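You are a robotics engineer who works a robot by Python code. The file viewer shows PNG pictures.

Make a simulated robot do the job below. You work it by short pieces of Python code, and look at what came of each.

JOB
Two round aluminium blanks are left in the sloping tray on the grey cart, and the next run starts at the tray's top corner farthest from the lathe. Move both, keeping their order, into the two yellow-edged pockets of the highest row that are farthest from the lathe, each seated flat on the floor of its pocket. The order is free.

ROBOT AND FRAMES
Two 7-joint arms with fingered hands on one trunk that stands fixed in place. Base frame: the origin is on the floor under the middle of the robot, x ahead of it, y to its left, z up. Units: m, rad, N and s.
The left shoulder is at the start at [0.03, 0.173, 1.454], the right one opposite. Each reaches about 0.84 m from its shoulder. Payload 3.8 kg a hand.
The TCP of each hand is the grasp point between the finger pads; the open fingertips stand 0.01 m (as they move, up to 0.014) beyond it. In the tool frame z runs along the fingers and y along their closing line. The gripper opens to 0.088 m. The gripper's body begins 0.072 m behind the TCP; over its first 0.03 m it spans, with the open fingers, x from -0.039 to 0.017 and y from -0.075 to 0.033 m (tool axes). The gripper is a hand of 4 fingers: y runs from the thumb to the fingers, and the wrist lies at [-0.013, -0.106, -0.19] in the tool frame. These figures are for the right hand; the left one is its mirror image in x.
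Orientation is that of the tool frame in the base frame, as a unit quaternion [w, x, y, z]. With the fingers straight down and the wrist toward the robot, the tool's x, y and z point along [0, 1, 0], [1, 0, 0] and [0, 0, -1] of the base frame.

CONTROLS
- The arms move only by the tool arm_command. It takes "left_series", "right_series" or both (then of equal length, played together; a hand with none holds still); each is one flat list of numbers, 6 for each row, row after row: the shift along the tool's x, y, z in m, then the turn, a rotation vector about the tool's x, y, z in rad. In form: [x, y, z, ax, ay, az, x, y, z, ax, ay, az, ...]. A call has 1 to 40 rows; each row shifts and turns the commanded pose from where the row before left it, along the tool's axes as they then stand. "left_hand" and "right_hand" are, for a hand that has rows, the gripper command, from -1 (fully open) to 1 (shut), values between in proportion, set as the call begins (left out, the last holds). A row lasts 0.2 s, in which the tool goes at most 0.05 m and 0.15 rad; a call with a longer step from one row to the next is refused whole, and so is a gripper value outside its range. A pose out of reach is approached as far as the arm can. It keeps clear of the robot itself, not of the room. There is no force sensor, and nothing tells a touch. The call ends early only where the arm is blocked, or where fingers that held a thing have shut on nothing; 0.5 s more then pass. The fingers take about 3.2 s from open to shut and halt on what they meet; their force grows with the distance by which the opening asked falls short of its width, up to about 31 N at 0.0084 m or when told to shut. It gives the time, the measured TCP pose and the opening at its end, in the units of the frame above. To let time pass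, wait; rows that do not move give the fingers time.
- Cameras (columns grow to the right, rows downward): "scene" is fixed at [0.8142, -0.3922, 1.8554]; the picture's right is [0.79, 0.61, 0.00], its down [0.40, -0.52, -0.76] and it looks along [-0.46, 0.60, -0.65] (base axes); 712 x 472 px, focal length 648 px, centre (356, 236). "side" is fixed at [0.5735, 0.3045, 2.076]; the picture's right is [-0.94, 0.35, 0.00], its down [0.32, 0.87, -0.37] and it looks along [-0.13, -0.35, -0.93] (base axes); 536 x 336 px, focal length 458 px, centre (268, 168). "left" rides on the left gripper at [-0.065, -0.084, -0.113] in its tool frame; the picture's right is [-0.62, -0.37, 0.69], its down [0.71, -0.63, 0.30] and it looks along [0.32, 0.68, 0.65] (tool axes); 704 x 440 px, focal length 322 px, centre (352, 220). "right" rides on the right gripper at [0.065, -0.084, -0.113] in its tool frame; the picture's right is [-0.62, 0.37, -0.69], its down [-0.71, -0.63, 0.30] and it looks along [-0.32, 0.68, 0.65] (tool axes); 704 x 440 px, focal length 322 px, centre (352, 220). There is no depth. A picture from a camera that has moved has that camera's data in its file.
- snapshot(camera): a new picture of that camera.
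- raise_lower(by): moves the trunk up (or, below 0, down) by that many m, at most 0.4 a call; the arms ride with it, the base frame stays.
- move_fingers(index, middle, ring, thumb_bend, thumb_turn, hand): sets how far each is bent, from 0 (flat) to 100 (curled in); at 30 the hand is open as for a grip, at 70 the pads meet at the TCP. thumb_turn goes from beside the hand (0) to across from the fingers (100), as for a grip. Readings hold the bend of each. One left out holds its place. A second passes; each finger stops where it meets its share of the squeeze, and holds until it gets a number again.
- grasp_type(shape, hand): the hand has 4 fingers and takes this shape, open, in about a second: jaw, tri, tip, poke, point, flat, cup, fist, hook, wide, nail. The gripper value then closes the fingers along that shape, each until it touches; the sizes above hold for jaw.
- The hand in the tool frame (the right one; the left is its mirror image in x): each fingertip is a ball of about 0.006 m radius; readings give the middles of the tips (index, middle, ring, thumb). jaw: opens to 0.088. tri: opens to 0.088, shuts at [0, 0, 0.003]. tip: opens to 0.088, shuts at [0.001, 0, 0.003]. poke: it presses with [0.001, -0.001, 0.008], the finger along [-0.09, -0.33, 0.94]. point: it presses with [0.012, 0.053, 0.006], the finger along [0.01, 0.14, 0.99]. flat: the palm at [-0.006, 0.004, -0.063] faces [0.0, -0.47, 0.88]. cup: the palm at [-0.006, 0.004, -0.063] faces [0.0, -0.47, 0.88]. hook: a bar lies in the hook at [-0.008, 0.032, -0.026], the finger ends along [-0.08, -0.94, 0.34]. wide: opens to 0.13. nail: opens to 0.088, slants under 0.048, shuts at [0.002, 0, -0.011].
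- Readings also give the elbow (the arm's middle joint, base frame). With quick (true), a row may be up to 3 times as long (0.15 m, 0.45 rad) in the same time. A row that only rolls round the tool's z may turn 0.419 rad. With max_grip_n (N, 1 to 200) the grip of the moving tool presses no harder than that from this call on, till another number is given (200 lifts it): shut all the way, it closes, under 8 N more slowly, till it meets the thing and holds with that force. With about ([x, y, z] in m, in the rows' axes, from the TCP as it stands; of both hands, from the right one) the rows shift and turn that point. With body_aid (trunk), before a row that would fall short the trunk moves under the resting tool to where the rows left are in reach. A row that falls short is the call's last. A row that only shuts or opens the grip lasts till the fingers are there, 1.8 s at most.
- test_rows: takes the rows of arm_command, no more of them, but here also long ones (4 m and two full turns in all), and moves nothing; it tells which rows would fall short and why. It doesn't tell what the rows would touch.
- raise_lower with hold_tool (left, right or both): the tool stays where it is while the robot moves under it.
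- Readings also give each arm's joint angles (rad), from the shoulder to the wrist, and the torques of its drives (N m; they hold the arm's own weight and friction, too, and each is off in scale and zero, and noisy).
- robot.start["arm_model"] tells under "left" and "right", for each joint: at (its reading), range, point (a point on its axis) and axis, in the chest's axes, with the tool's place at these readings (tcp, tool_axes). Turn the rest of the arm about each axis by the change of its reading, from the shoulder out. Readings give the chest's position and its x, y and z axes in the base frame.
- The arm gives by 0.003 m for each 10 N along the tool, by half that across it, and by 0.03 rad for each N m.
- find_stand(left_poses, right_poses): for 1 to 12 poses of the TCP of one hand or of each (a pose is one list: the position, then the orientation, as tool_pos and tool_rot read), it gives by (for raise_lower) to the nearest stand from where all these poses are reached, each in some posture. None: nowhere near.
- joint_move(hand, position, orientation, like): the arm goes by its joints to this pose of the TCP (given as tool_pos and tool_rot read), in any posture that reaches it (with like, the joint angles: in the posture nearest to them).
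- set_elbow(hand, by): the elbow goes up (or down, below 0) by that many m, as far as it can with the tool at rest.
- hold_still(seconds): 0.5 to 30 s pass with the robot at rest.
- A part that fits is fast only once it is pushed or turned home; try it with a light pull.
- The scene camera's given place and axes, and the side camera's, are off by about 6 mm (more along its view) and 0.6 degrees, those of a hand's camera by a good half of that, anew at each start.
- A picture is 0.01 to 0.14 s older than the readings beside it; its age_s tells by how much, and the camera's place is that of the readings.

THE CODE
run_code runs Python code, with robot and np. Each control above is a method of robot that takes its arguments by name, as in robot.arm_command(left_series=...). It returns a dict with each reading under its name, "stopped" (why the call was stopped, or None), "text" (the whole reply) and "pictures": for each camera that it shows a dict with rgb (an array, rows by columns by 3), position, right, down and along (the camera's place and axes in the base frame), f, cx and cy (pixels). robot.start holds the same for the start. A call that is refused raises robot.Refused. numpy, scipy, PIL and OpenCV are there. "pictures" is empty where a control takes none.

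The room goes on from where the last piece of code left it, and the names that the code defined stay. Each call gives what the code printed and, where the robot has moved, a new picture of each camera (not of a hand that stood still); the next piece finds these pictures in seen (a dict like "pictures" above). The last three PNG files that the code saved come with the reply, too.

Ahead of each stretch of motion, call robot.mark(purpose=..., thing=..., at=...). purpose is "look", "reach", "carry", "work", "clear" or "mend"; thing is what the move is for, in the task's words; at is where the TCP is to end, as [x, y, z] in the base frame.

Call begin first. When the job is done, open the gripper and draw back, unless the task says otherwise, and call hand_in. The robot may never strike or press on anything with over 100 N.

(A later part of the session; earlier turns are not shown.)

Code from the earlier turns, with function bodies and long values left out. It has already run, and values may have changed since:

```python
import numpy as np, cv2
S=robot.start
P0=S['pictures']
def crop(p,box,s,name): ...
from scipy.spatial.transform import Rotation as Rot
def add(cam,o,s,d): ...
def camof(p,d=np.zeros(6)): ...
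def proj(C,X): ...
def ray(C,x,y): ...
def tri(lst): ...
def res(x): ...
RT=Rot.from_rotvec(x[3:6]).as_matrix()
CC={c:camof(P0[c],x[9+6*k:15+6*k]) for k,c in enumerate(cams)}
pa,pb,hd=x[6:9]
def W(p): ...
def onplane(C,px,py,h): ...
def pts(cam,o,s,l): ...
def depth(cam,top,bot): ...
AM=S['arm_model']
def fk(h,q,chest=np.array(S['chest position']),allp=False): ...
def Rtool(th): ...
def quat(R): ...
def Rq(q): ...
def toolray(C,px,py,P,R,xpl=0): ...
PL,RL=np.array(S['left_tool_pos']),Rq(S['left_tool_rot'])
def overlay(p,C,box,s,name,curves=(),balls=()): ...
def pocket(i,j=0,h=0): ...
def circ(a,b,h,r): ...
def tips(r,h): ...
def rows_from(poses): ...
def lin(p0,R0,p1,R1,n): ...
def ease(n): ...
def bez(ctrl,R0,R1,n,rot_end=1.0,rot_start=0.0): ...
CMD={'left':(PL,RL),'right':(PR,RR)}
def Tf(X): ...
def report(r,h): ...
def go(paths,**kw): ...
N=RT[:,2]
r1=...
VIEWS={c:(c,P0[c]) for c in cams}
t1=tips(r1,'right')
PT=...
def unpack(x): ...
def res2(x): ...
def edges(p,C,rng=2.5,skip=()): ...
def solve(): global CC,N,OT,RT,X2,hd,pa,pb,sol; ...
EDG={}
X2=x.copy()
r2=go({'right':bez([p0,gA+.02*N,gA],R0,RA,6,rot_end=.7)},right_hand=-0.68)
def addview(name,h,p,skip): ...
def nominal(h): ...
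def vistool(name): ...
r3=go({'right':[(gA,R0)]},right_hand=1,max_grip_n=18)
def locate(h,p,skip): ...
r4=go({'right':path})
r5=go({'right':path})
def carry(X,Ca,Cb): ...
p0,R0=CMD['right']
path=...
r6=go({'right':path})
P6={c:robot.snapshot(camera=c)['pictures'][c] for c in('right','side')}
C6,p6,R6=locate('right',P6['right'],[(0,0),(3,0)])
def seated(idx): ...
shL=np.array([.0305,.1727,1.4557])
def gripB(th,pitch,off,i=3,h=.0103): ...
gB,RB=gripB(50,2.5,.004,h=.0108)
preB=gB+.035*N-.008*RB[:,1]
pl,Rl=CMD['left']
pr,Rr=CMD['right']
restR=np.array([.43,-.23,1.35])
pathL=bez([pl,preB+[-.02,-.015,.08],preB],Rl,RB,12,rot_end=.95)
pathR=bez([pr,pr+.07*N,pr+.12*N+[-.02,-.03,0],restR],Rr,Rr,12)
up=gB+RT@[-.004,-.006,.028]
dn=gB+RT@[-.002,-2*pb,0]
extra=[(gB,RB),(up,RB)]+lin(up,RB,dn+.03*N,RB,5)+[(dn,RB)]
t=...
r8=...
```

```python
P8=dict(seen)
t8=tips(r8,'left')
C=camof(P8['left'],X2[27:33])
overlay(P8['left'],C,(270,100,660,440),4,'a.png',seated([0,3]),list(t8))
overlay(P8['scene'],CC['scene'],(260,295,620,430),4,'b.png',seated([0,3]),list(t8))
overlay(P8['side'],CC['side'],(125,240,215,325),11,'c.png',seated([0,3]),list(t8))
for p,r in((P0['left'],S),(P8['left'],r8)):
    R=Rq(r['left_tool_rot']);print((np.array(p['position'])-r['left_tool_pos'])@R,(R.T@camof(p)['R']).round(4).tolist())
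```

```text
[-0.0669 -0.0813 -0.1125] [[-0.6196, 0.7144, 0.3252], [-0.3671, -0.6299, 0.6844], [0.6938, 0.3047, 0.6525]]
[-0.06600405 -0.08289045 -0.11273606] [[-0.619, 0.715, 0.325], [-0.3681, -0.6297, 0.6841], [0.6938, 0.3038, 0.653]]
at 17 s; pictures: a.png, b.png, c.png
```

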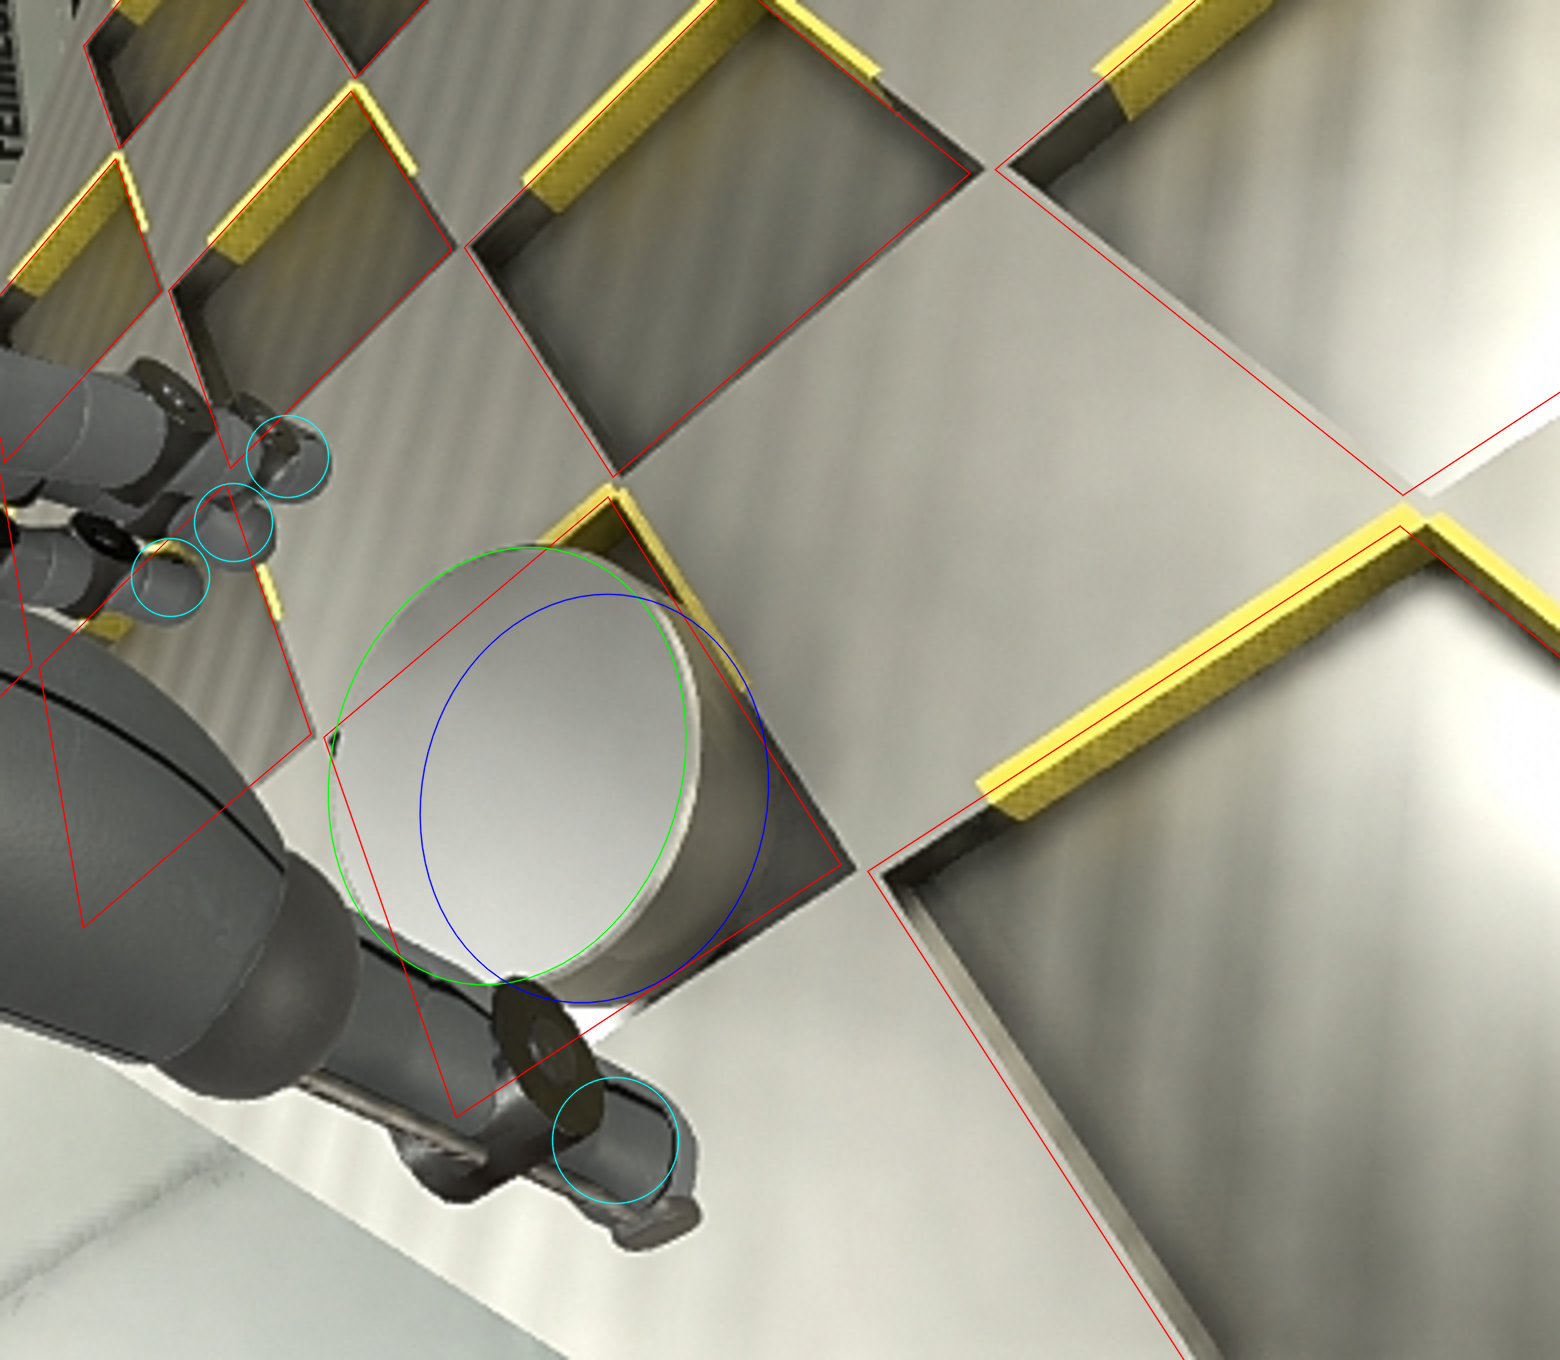

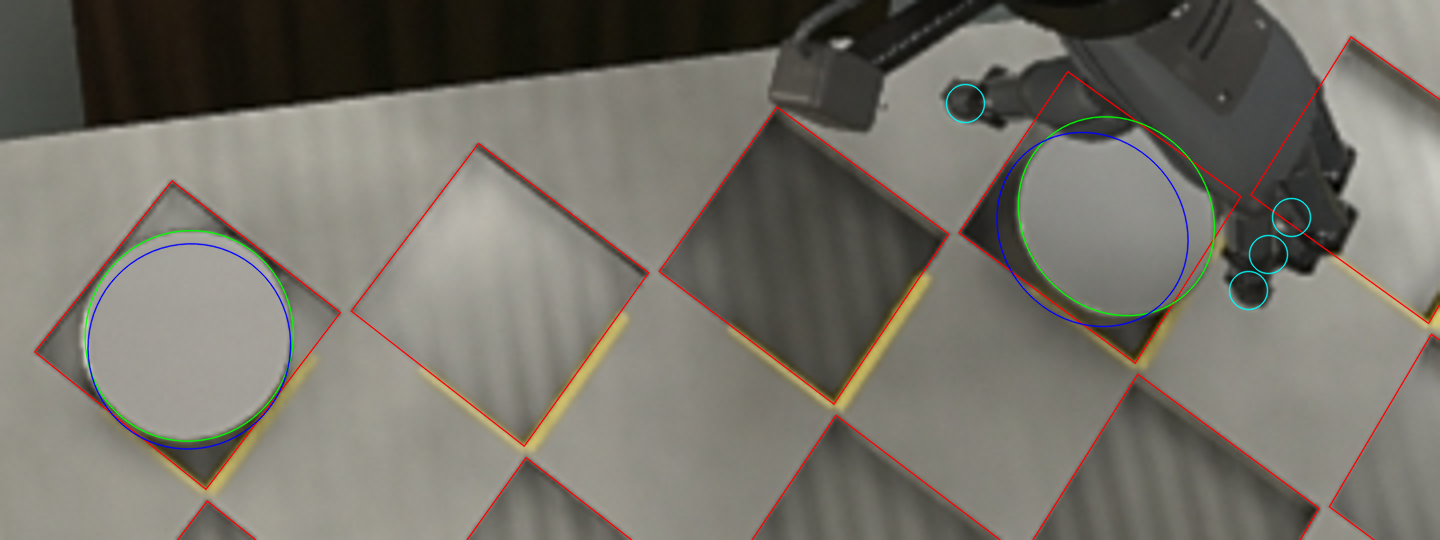

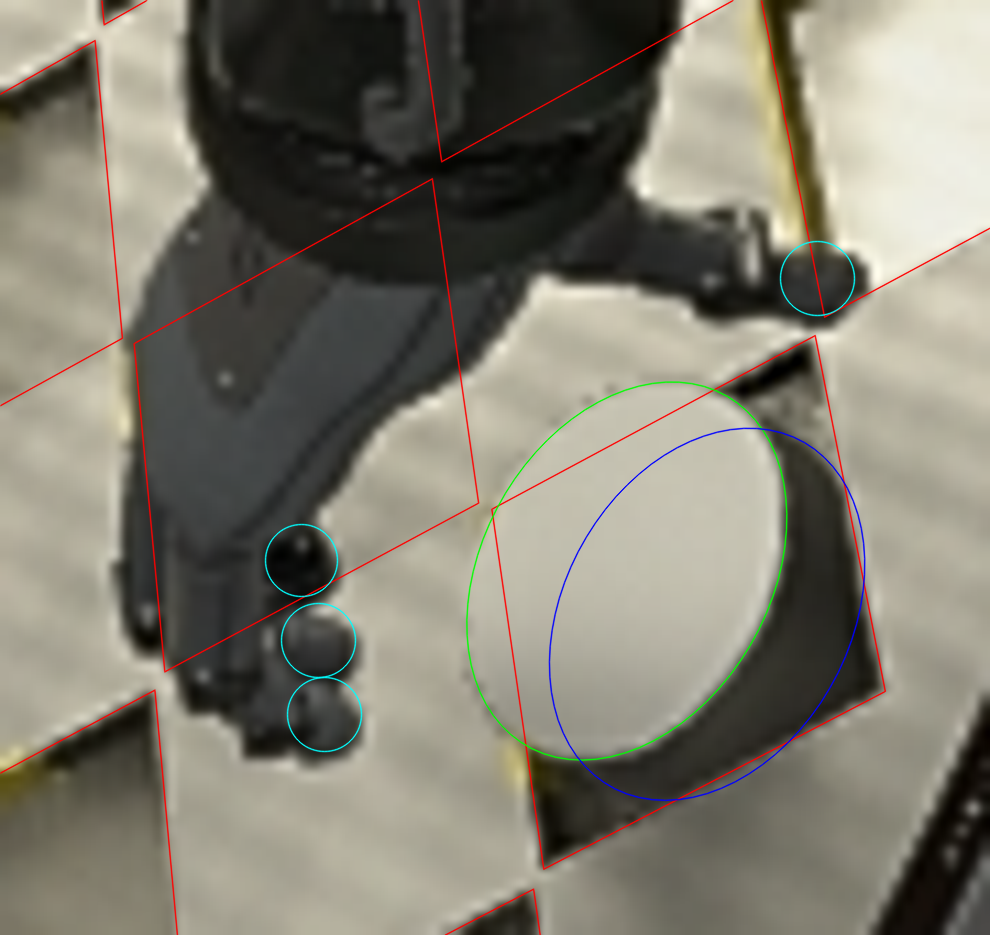

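```python
VIEWS['l1']=('left',P8['left'])
add('l1',(270,100),4,{(3,0):dict(L=(857,869)),(2,0):dict(R=(882,876)),(3,1):dict(T=(622,478),L=(986,169),R=(471,246)),(2,1):dict(T=(1426,497),R=(1008,165)),(4,1):dict(L=(459,246),R=(170,290))})
PT+=[('l1',t8[0],270+292/4,100+460/4,2),('l1',t8[1],270+239/4,100+533/4,2),('l1',t8[2],270+170/4,100+589/4,2)]
solve()
for it in range(2): EDG['l1']=edges(P8['left'],CC['l1'],skip=[(0,0),(3,0)]);solve()
print(X2[9:].reshape(-1,6).round(4))
p,R=vistool('l1');print('vis',Tf(p),'read',Tf(r8['left_tool_pos']),'cmd',Tf(CMD['left'][0]))
print(Tf(t8).round(4))
print('index',Tf(tri([(CC['l1'],270+292/4,100+460/4),(CC['side'],125+325/11,240+725/11),(CC['scene'],260+1250/4,295+289/4)])).round(4))
print('middle',Tf(tri([(CC['l1'],270+239/4,100+533/4),(CC['side'],125+322/11,240+645/11)])).round(4))
print('thumb',Tf(tri([(CC['l1'],270+622/4,100+1150/4),(CC['side'],125+822/11,240+281/11),(CC['scene'],260+966/4,295+100/4)])).round(4))
# same for the right hand at its pre-grasp, as a reference
print('R index',Tf(tri([(CC['r1'],170+952/5,200+79/5),(CC['side'],140+334/9,180+650/9)])).round(4),'thumb',Tf(tri([(CC['r1'],170+578/5,200+855/5),(CC['side'],140+698/9,180+392/9)])).round(4),Tf(t1).round(4))
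overlay(P8['left'],CC['l1'],(270,100,660,440),3,'a.png',seated([0,3]),list(t8))
```

```text
[ 0.47098 -0.04156  1.20671  0.1996   0.48281 -0.76613  0.09834  0.09833
  0.04748] rms 0.57 sd [0.0004 0.0005 0.0006 0.001  0.0013 0.0012 0.0001 0.0001 0.0001]
[ 0.47113 -0.04157  1.20699  0.19928  0.48229 -0.76586  0.09828  0.09828
  0.04751] rms 0.57 sd [0.0004 0.0005 0.0006 0.0009 0.0013 0.0011 0.0001 0.0001 0.0001]
[ 0.47113 -0.04157  1.20698  0.19929  0.48231 -0.76587  0.09828  0.09828
  0.04751] rms 0.57 sd [0.0004 0.0005 0.0006 0.0009 0.0013 0.0011 0.0001 0.0001 0.0001]
[[-0.0048 -0.0004 -0.0112  0.0011  0.0107  0.0164]
 [ 0.0012  0.0047  0.0008 -0.0006 -0.0006 -0.0039]
 [-0.0012 -0.0007 -0.     -0.0003 -0.004  -0.0059]
 [-0.0014 -0.0013 -0.0023  0.0003  0.0002  0.0051]
 [-0.     -0.     -0.      0.      0.      0.    ]
 [ 0.      0.      0.     -0.     -0.     -0.    ]
 [-0.0003 -0.0008 -0.0007  0.0004 -0.0001  0.0014]
 [ 0.0002  0.0001 -0.0007 -0.0002  0.0009  0.0002]
 [ 0.0009 -0.      0.0011 -0.0005  0.0003 -0.0015]
 [-0.0006  0.0008 -0.0004  0.0001 -0.0005 -0.0003]
 [-0.0003 -0.0001  0.0007  0.0002 -0.0009  0.0001]]
vis [0.0007192  0.28334179 0.04706642] read [-0.00073921  0.28211952  0.04743905] cmd [-0.00200622  0.28286073  0.04529004]
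[[ 0.0344  0.3164  0.0482]
 [ 0.0242  0.3261  0.0465]
 [ 0.0143  0.3355  0.0477]
 [-0.0331  0.2439  0.0442]]
index [0.0351 0.3328 0.0288]
middle [0.0236 0.3263 0.0459]
thumb [-0.0335  0.2443  0.044 ]
R index [0.0227 0.2378 0.0518] thumb [-0.0276  0.1634  0.0461] [[ 0.022   0.2378  0.0519]
 [ 0.0331  0.2286  0.0514]
 [ 0.0431  0.2194  0.0559]
 [-0.032   0.1655  0.0528]]
at 17 s; pictures: a.png
```

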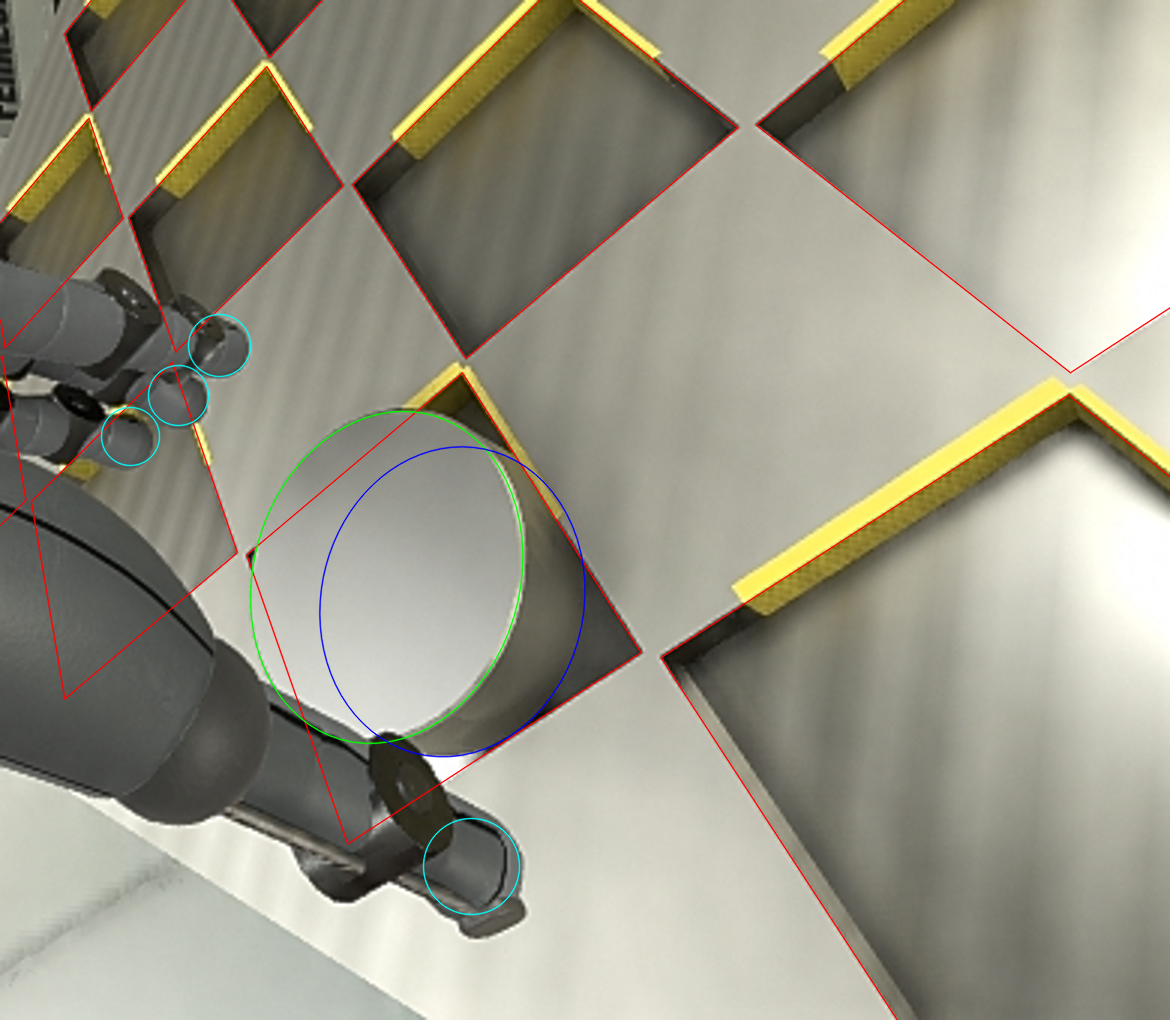

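```python
offL=RT@[.0010,-.0005,.0018]
gB,RB=gripB(50,2.0,.004,h=.0107);gBc=gB-offL
p0,R0=CMD['left']
path=bez([p0,gBc+.02*N-.001*RB[:,1],gBc],R0,RB,6)
print([float(np.linalg.norm(p+offL+R@[.0126,-.106,-.19]-shL).round(4)) for p,R in path])
for p,R in path:
    tt=Tf(p+offL+np.array(r8['left_fingertips'])@R.T);print((np.linalg.norm(tt[:,:2]-[.0026,3*pb],axis=1)-.0376).round(4),tt[:,2].round(4))
robot.mark(purpose='reach',thing='round aluminium blank nearer the lathe',at=[float(v) for v in gB])
r9=go({'left':path})
P9={c:robot.snapshot(camera=c)['pictures'][c] for c in('left','side','scene')}
C9,p9,R9=locate('left',P9['left'],[(0,0),(3,0)])
dvis=(np.array(r8['left_tool_pos'])-vistool('l1')[0])@vistool('l1')[1]
print('vis',Tf(p9+R9@dvis),'read',Tf(r9['left_tool_pos']),'goal',Tf(gB))
t9=tips(r9,'left')
overlay(P9['left'],C9,(270,160,560,440),4,'a.png',seated([0,3]),list(t9))
overlay(P9['side'],CC['side'],(125,240,215,325),11,'b.png',seated([0,3]),list(t9))
```

```text
[0.6181, 0.618, 0.6173, 0.616, 0.6145, 0.6138]
[0.0016 0.0015 0.0058 0.0236] [0.0454 0.0437 0.0449 0.0414]
[0.0037 0.0037 0.0079 0.0214] [0.039  0.0373 0.0385 0.0352]
[0.0058 0.0059 0.0101 0.0192] [0.0303 0.0286 0.0299 0.0267]
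[0.0073 0.0075 0.0116 0.0176] [0.0213 0.0196 0.0208 0.0178]
[0.008  0.0082 0.0123 0.0169] [0.014  0.0123 0.0135 0.0107]
[0.0082 0.0084 0.0124 0.0167] [0.0111 0.0094 0.0106 0.0078]
t 19.0 stopped None pos [0.6819 0.1571 1.2142] err(tray) [0.002  0.0001 0.0019] roterr(tool) [-0.0016 -0.0046  0.0017]
 opening 0.0876 bend [30.0, 30.0, 30.0, 30.0, 97.0] tips [[-0.0049, 0.0488, 0.0016], [0.0092, 0.0497, 0.0026], [0.0227, 0.0506, 0.0007], [0.0004, -0.0502, 0.0011]]
 tips(tray) [[0.0397, 0.3237, 0.0112], [0.0296, 0.3334, 0.0095], [0.0198, 0.3428, 0.0106], [-0.028, 0.2513, 0.0078]]
 q [-0.14, 1.386, -0.161, 0.59, -0.665, 0.979, 0.379] tau [-6.67, -16.48, 0.17, -4.69, -0.24, -0.05, 0.02] chest [0.001, -0.001, 1.455] elbow [0.3491, 0.1467, 1.4931]
vis [0.00412676 0.28868344 0.01012572] read [0.00452216 0.2894983  0.01075348] goal [0.00347605 0.28889113 0.0107    ]
at 19 s; pictures: scene, left, side, a.png, b.png
```

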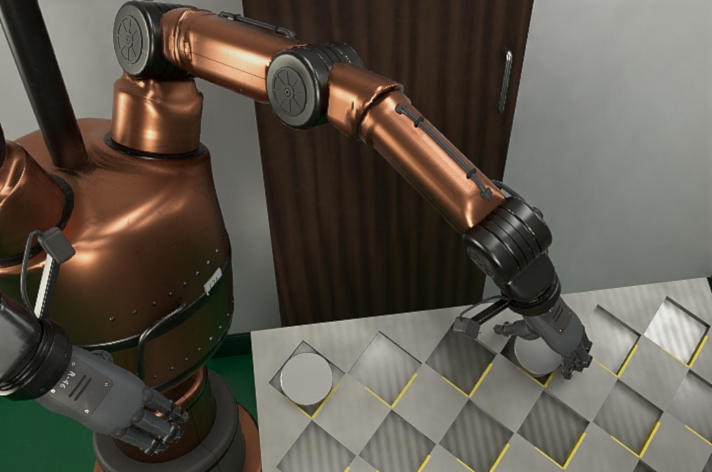

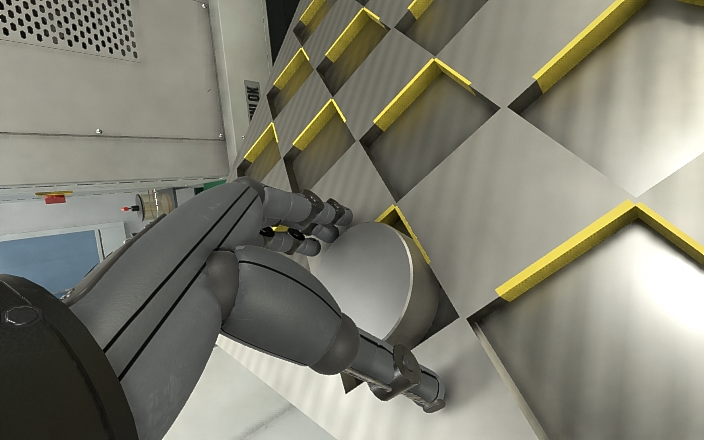

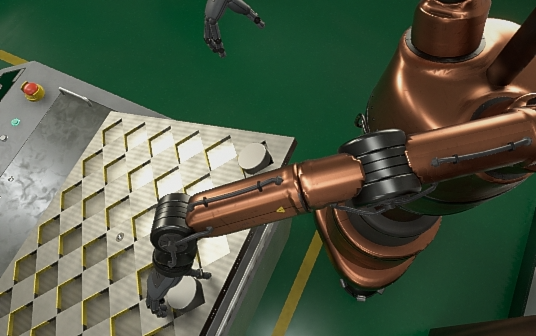

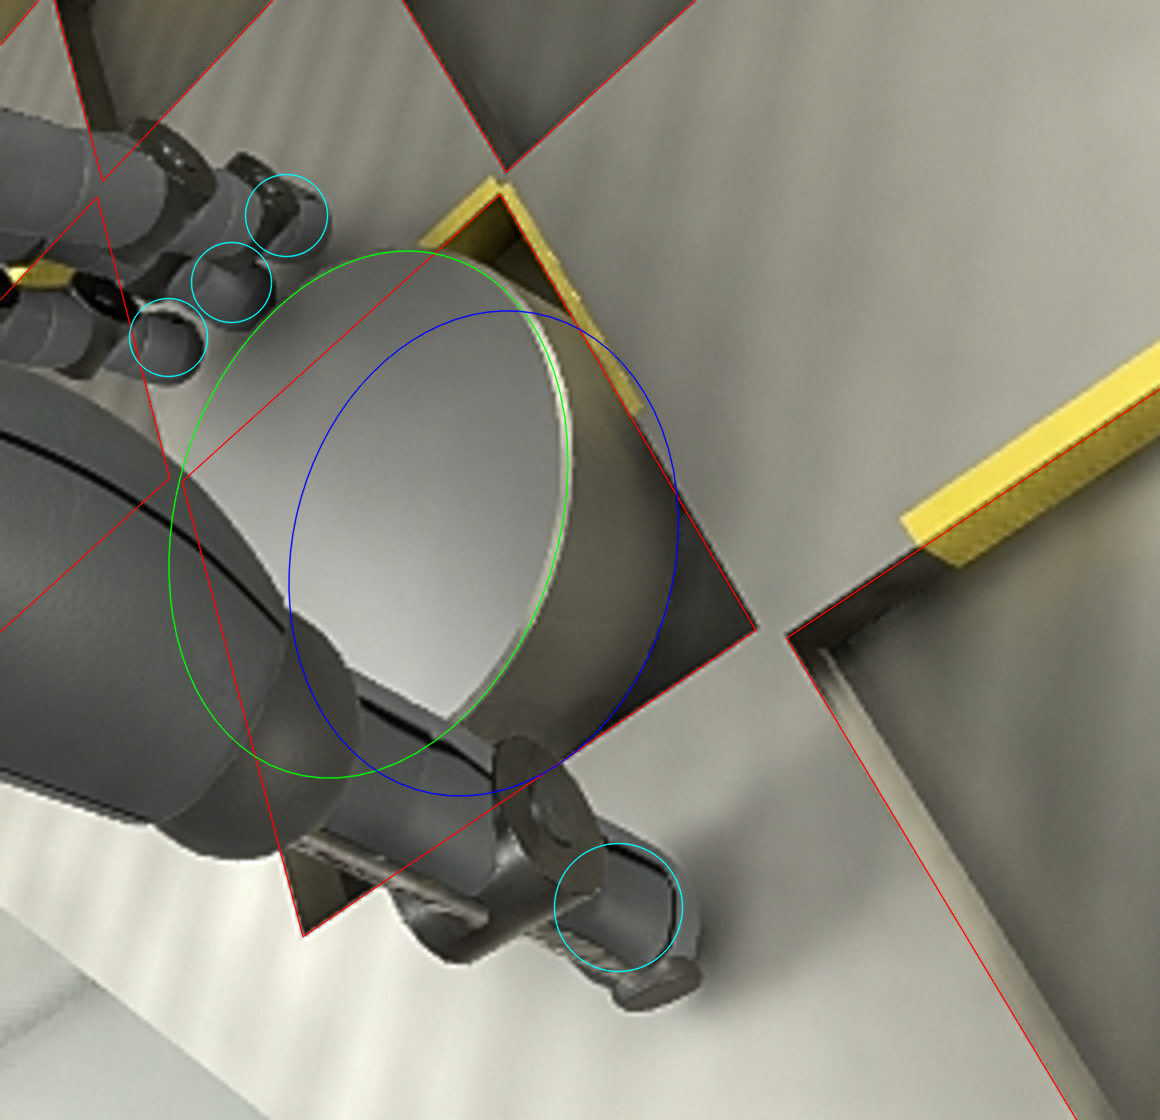

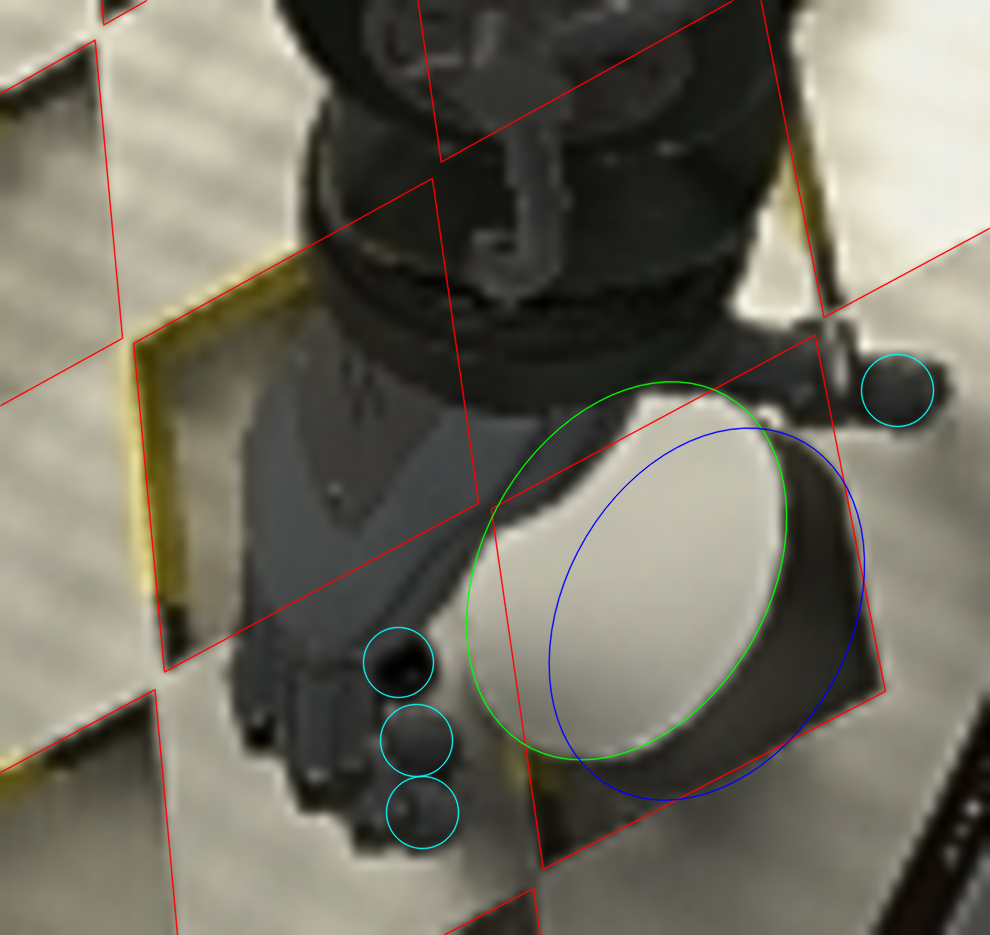

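```python
robot.mark(purpose='reach',thing='round aluminium blank nearer the lathe',at=[float(v) for v in gB])
r10=go({'left':[CMD['left']]},left_hand=1,max_grip_n=18)
P10={c:robot.snapshot(camera=c)['pictures'][c] for c in('left','side','scene')}
C10,p10,R10=locate('left',P10['left'],[(0,0),(3,0)])
print('vis',Tf(p10+R10@dvis),'read',Tf(r10['left_tool_pos']))
t10=tips(r10,'left')
overlay(P10['left'],C10,(270,180,510,420),5,'a.png',seated([0,3]),list(t10))
overlay(P10['side'],CC['side'],(125,240,215,325),11,'b.png',seated([0,3]),list(t10))
overlay(P10['scene'],CC['scene'],(490,300,600,395),10,'c.png',seated([0,3]),list(t10))
```

```text
t 21.1 stopped None pos [0.6812 0.1568 1.2147] err(tray) [ 0.0016 -0.0006  0.0022] roterr(tool) [ 0.0007 -0.004   0.0049]
 opening 0.0563 bend [40.0, 40.0, 45.0, 50.0, 99.0] tips [[-0.0052, 0.0383, 0.0041], [0.009, 0.0387, 0.0025], [0.0231, 0.0337, 0.0004], [0.0, -0.0306, 0.0028]]
 tips(tray) [[0.033, 0.3146, 0.0086], [0.0223, 0.3241, 0.0094], [0.0082, 0.3294, 0.0105], [-0.0155, 0.2654, 0.0072]]
 q [-0.14, 1.388, -0.159, 0.581, -0.663, 0.988, 0.374] tau [-5.71, -15.15, 0.16, -3.84, -0.24, -0.06, 0.01] chest [0.0007, -0.0012, 1.455] elbow [0.3491, 0.1467, 1.4931]
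vis [0.00351554 0.28799339 0.01144244] read [0.00403018 0.28879187 0.01105166]
at 21 s; pictures: scene, left, side, a.png, b.png, c.png
```

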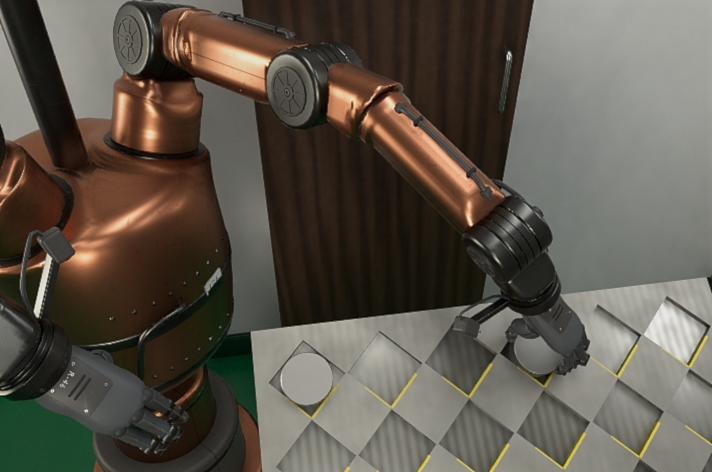

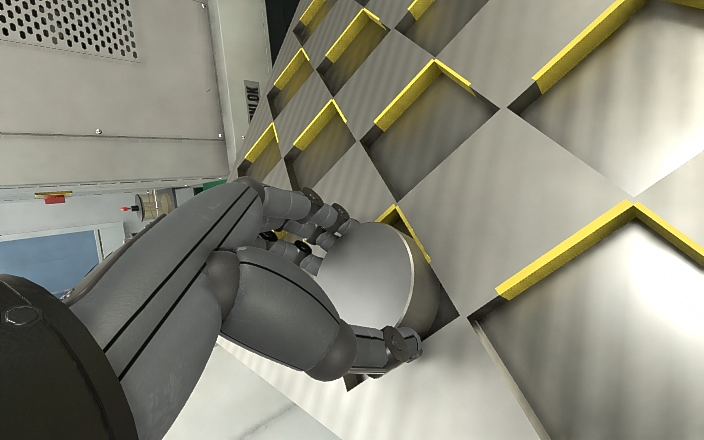

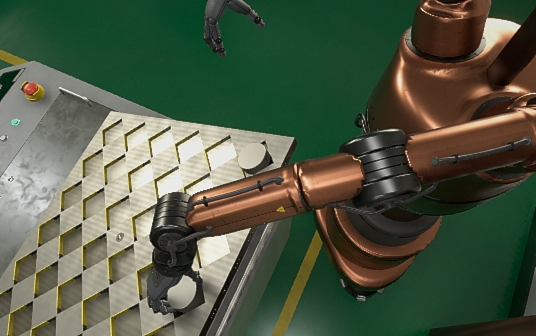

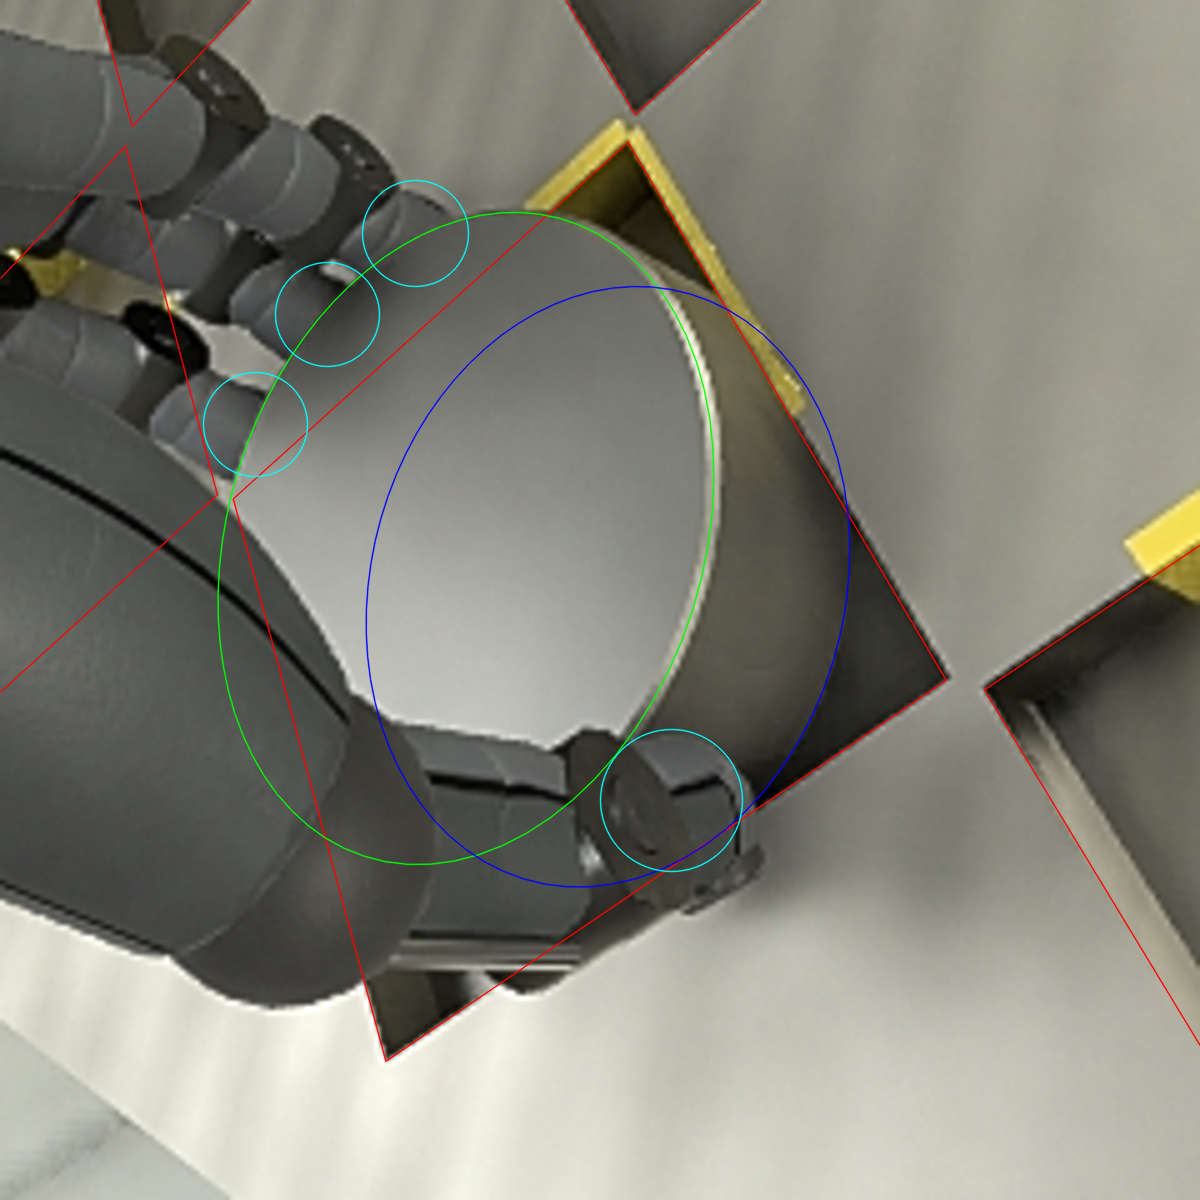

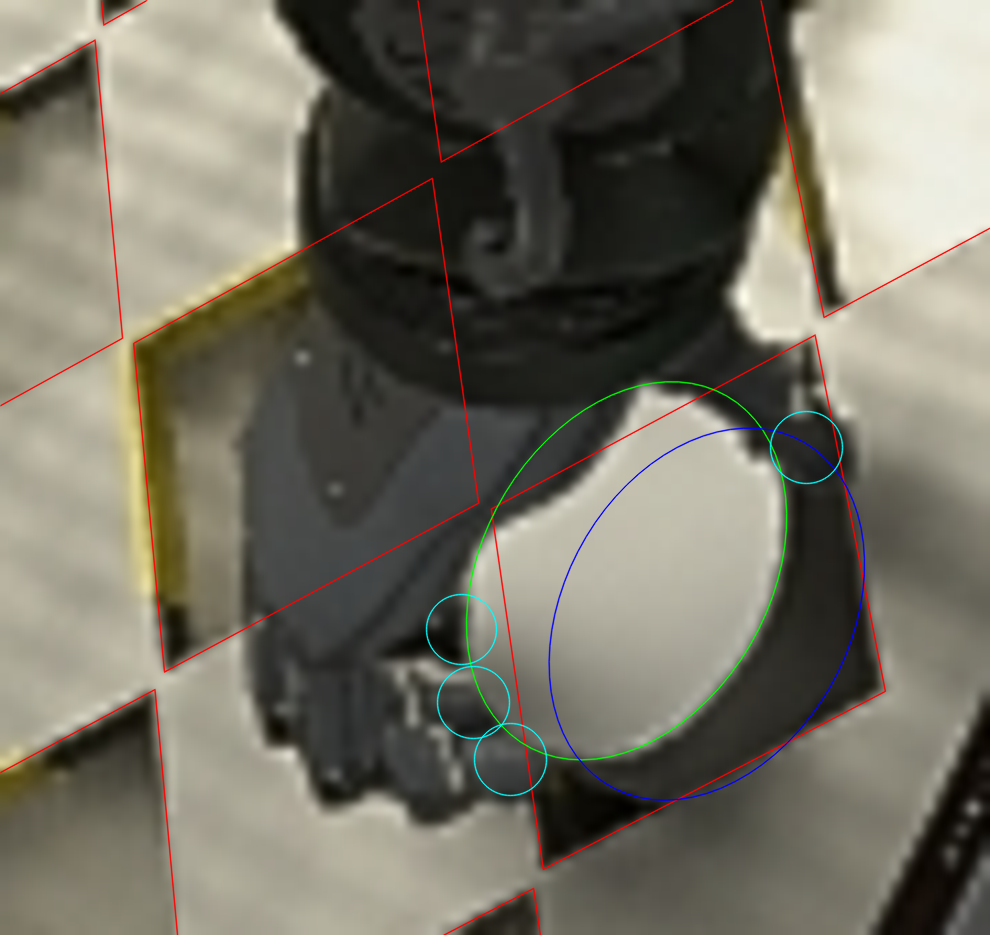

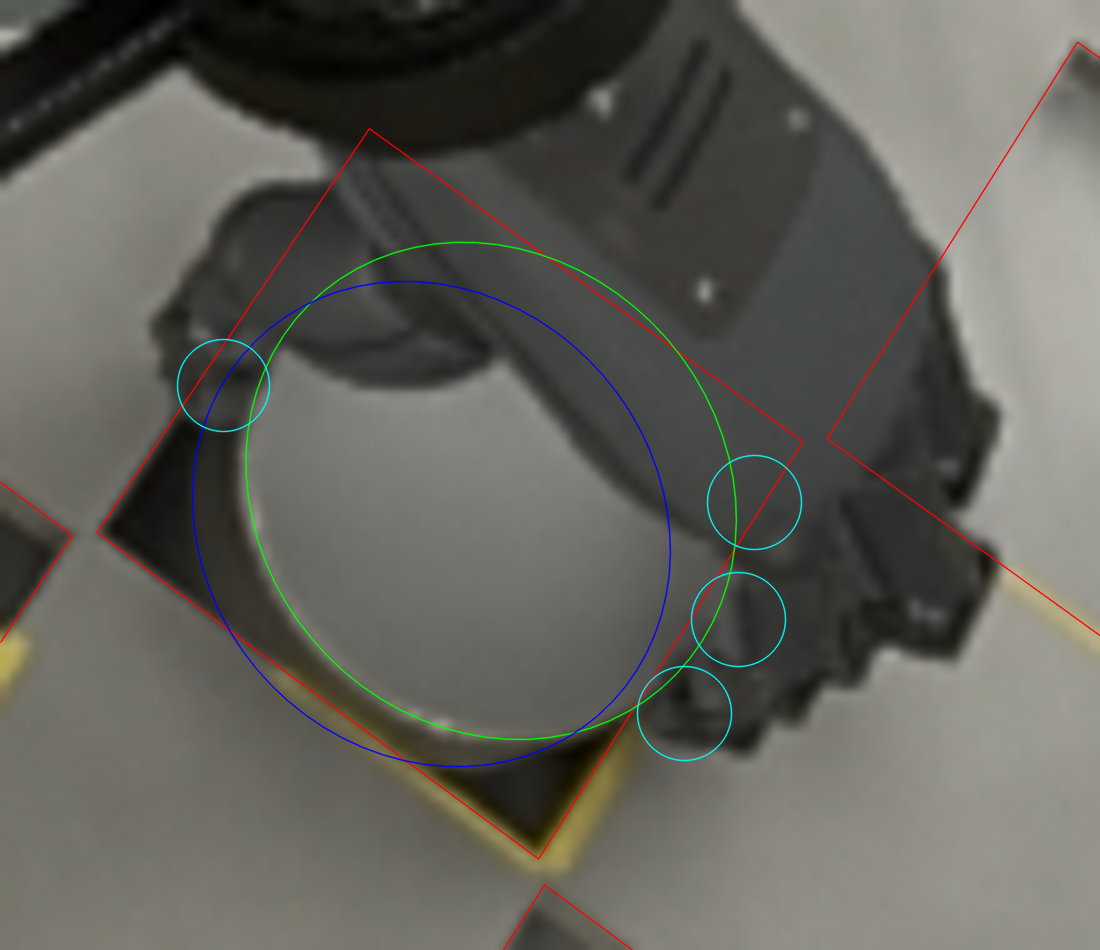

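```python
p0,R0=CMD['left']
placeB=p0+RT@[-.0028,-2*pb,0];hov=placeB+.016*N
path=[(p0+RT@[a,b,h],R0) for a,b,h in[(-.0008,0,.002),(-.0018,0,.006),(-.0024,-.0003,.012),(-.003,-.003,.020),(-.003,-.012,.028),(-.003,-.030,.034),(-.003,-.056,.037),(-.003,-.087,.038),(-.003,-.118,.038),(-.003,-.147,.036),(-.003,-.171,.032),(-.0028,-.187,.026),(-.0028,-.1948,.020)]]+[(hov,R0)]
print([float(np.linalg.norm(p+offL+R@[.0126,-.106,-.19]-shL).round(4)) for p,R in path[:6]])
robot.mark(purpose='carry',thing='round aluminium blank nearer the lathe',at=[float(v) for v in placeB+offL])
r11=go({'left':path})
P11={c:robot.snapshot(camera=c)['pictures'][c] for c in('left','side','scene','right')}
C11,p11,R11=locate('left',P11['left'],[(0,0),(1,0)])
print('vis',Tf(p11+R11@dvis),'read',Tf(r11['left_tool_pos']))
top=carry(circ(.0026,3*pb,.0133,.0316),C10,C11);bot=carry(circ(.0026,3*pb,-.010,.0316),C10,C11)
print('rigid: top',Tf(top[:-1].mean(0)).round(4),'bottom',Tf(bot[:-1].mean(0)).round(4))
cur=seated([0])+[(top,(0,255,0)),(bot,(0,0,255))]
CR,_,_=locate('right',P8['right'],[(0,0),(3,0)])
overlay(P11['left'],C11,(270,180,510,420),5,'a.png',cur)
overlay(P11['right'],CR,(110,0,300,200),6,'b.png',cur)
overlay(P11['scene'],CC['scene'],(335,320,445,415),10,'c.png',cur)
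```

```text
[0.6139, 0.6145, 0.616, 0.6168, 0.6144, 0.6062]
t 24.1 stopped None pos [0.547  0.0151 1.2286] err(tray) [0.0018 0.0009 0.0007] roterr(tool) [0.0008 0.0043 0.0022]
 opening 0.0548 bend [40.0, 40.0, 44.0, 51.0, 100.0] tips [[-0.0064, 0.0387, 0.0039], [0.0092, 0.0403, 0.0032], [0.0231, 0.0337, 0.0004], [0.0, -0.0306, 0.0028]]
 tips(tray) [[0.0315, 0.1191, 0.0233], [0.0206, 0.1304, 0.0233], [0.0056, 0.1343, 0.0252], [-0.018, 0.0703, 0.0217]]
 q [-0.562, 1.108, -0.267, 1.386, -0.775, 0.789, 0.955] tau [-6.14, -14.89, 0.04, -4.56, -0.3, 0.13, 0.01] chest [0.001, -0.001, 1.4553] elbow [0.2923, 0.0707, 1.6113]
vis [0.00179121 0.09311445 0.02615149] read [0.00150753 0.09369166 0.02558718]
rigid: top [0.0009 0.1    0.028 ] bottom [0.0008 0.1001 0.0047]
at 24 s; pictures: scene, left, side, a.png, b.png, c.png
```

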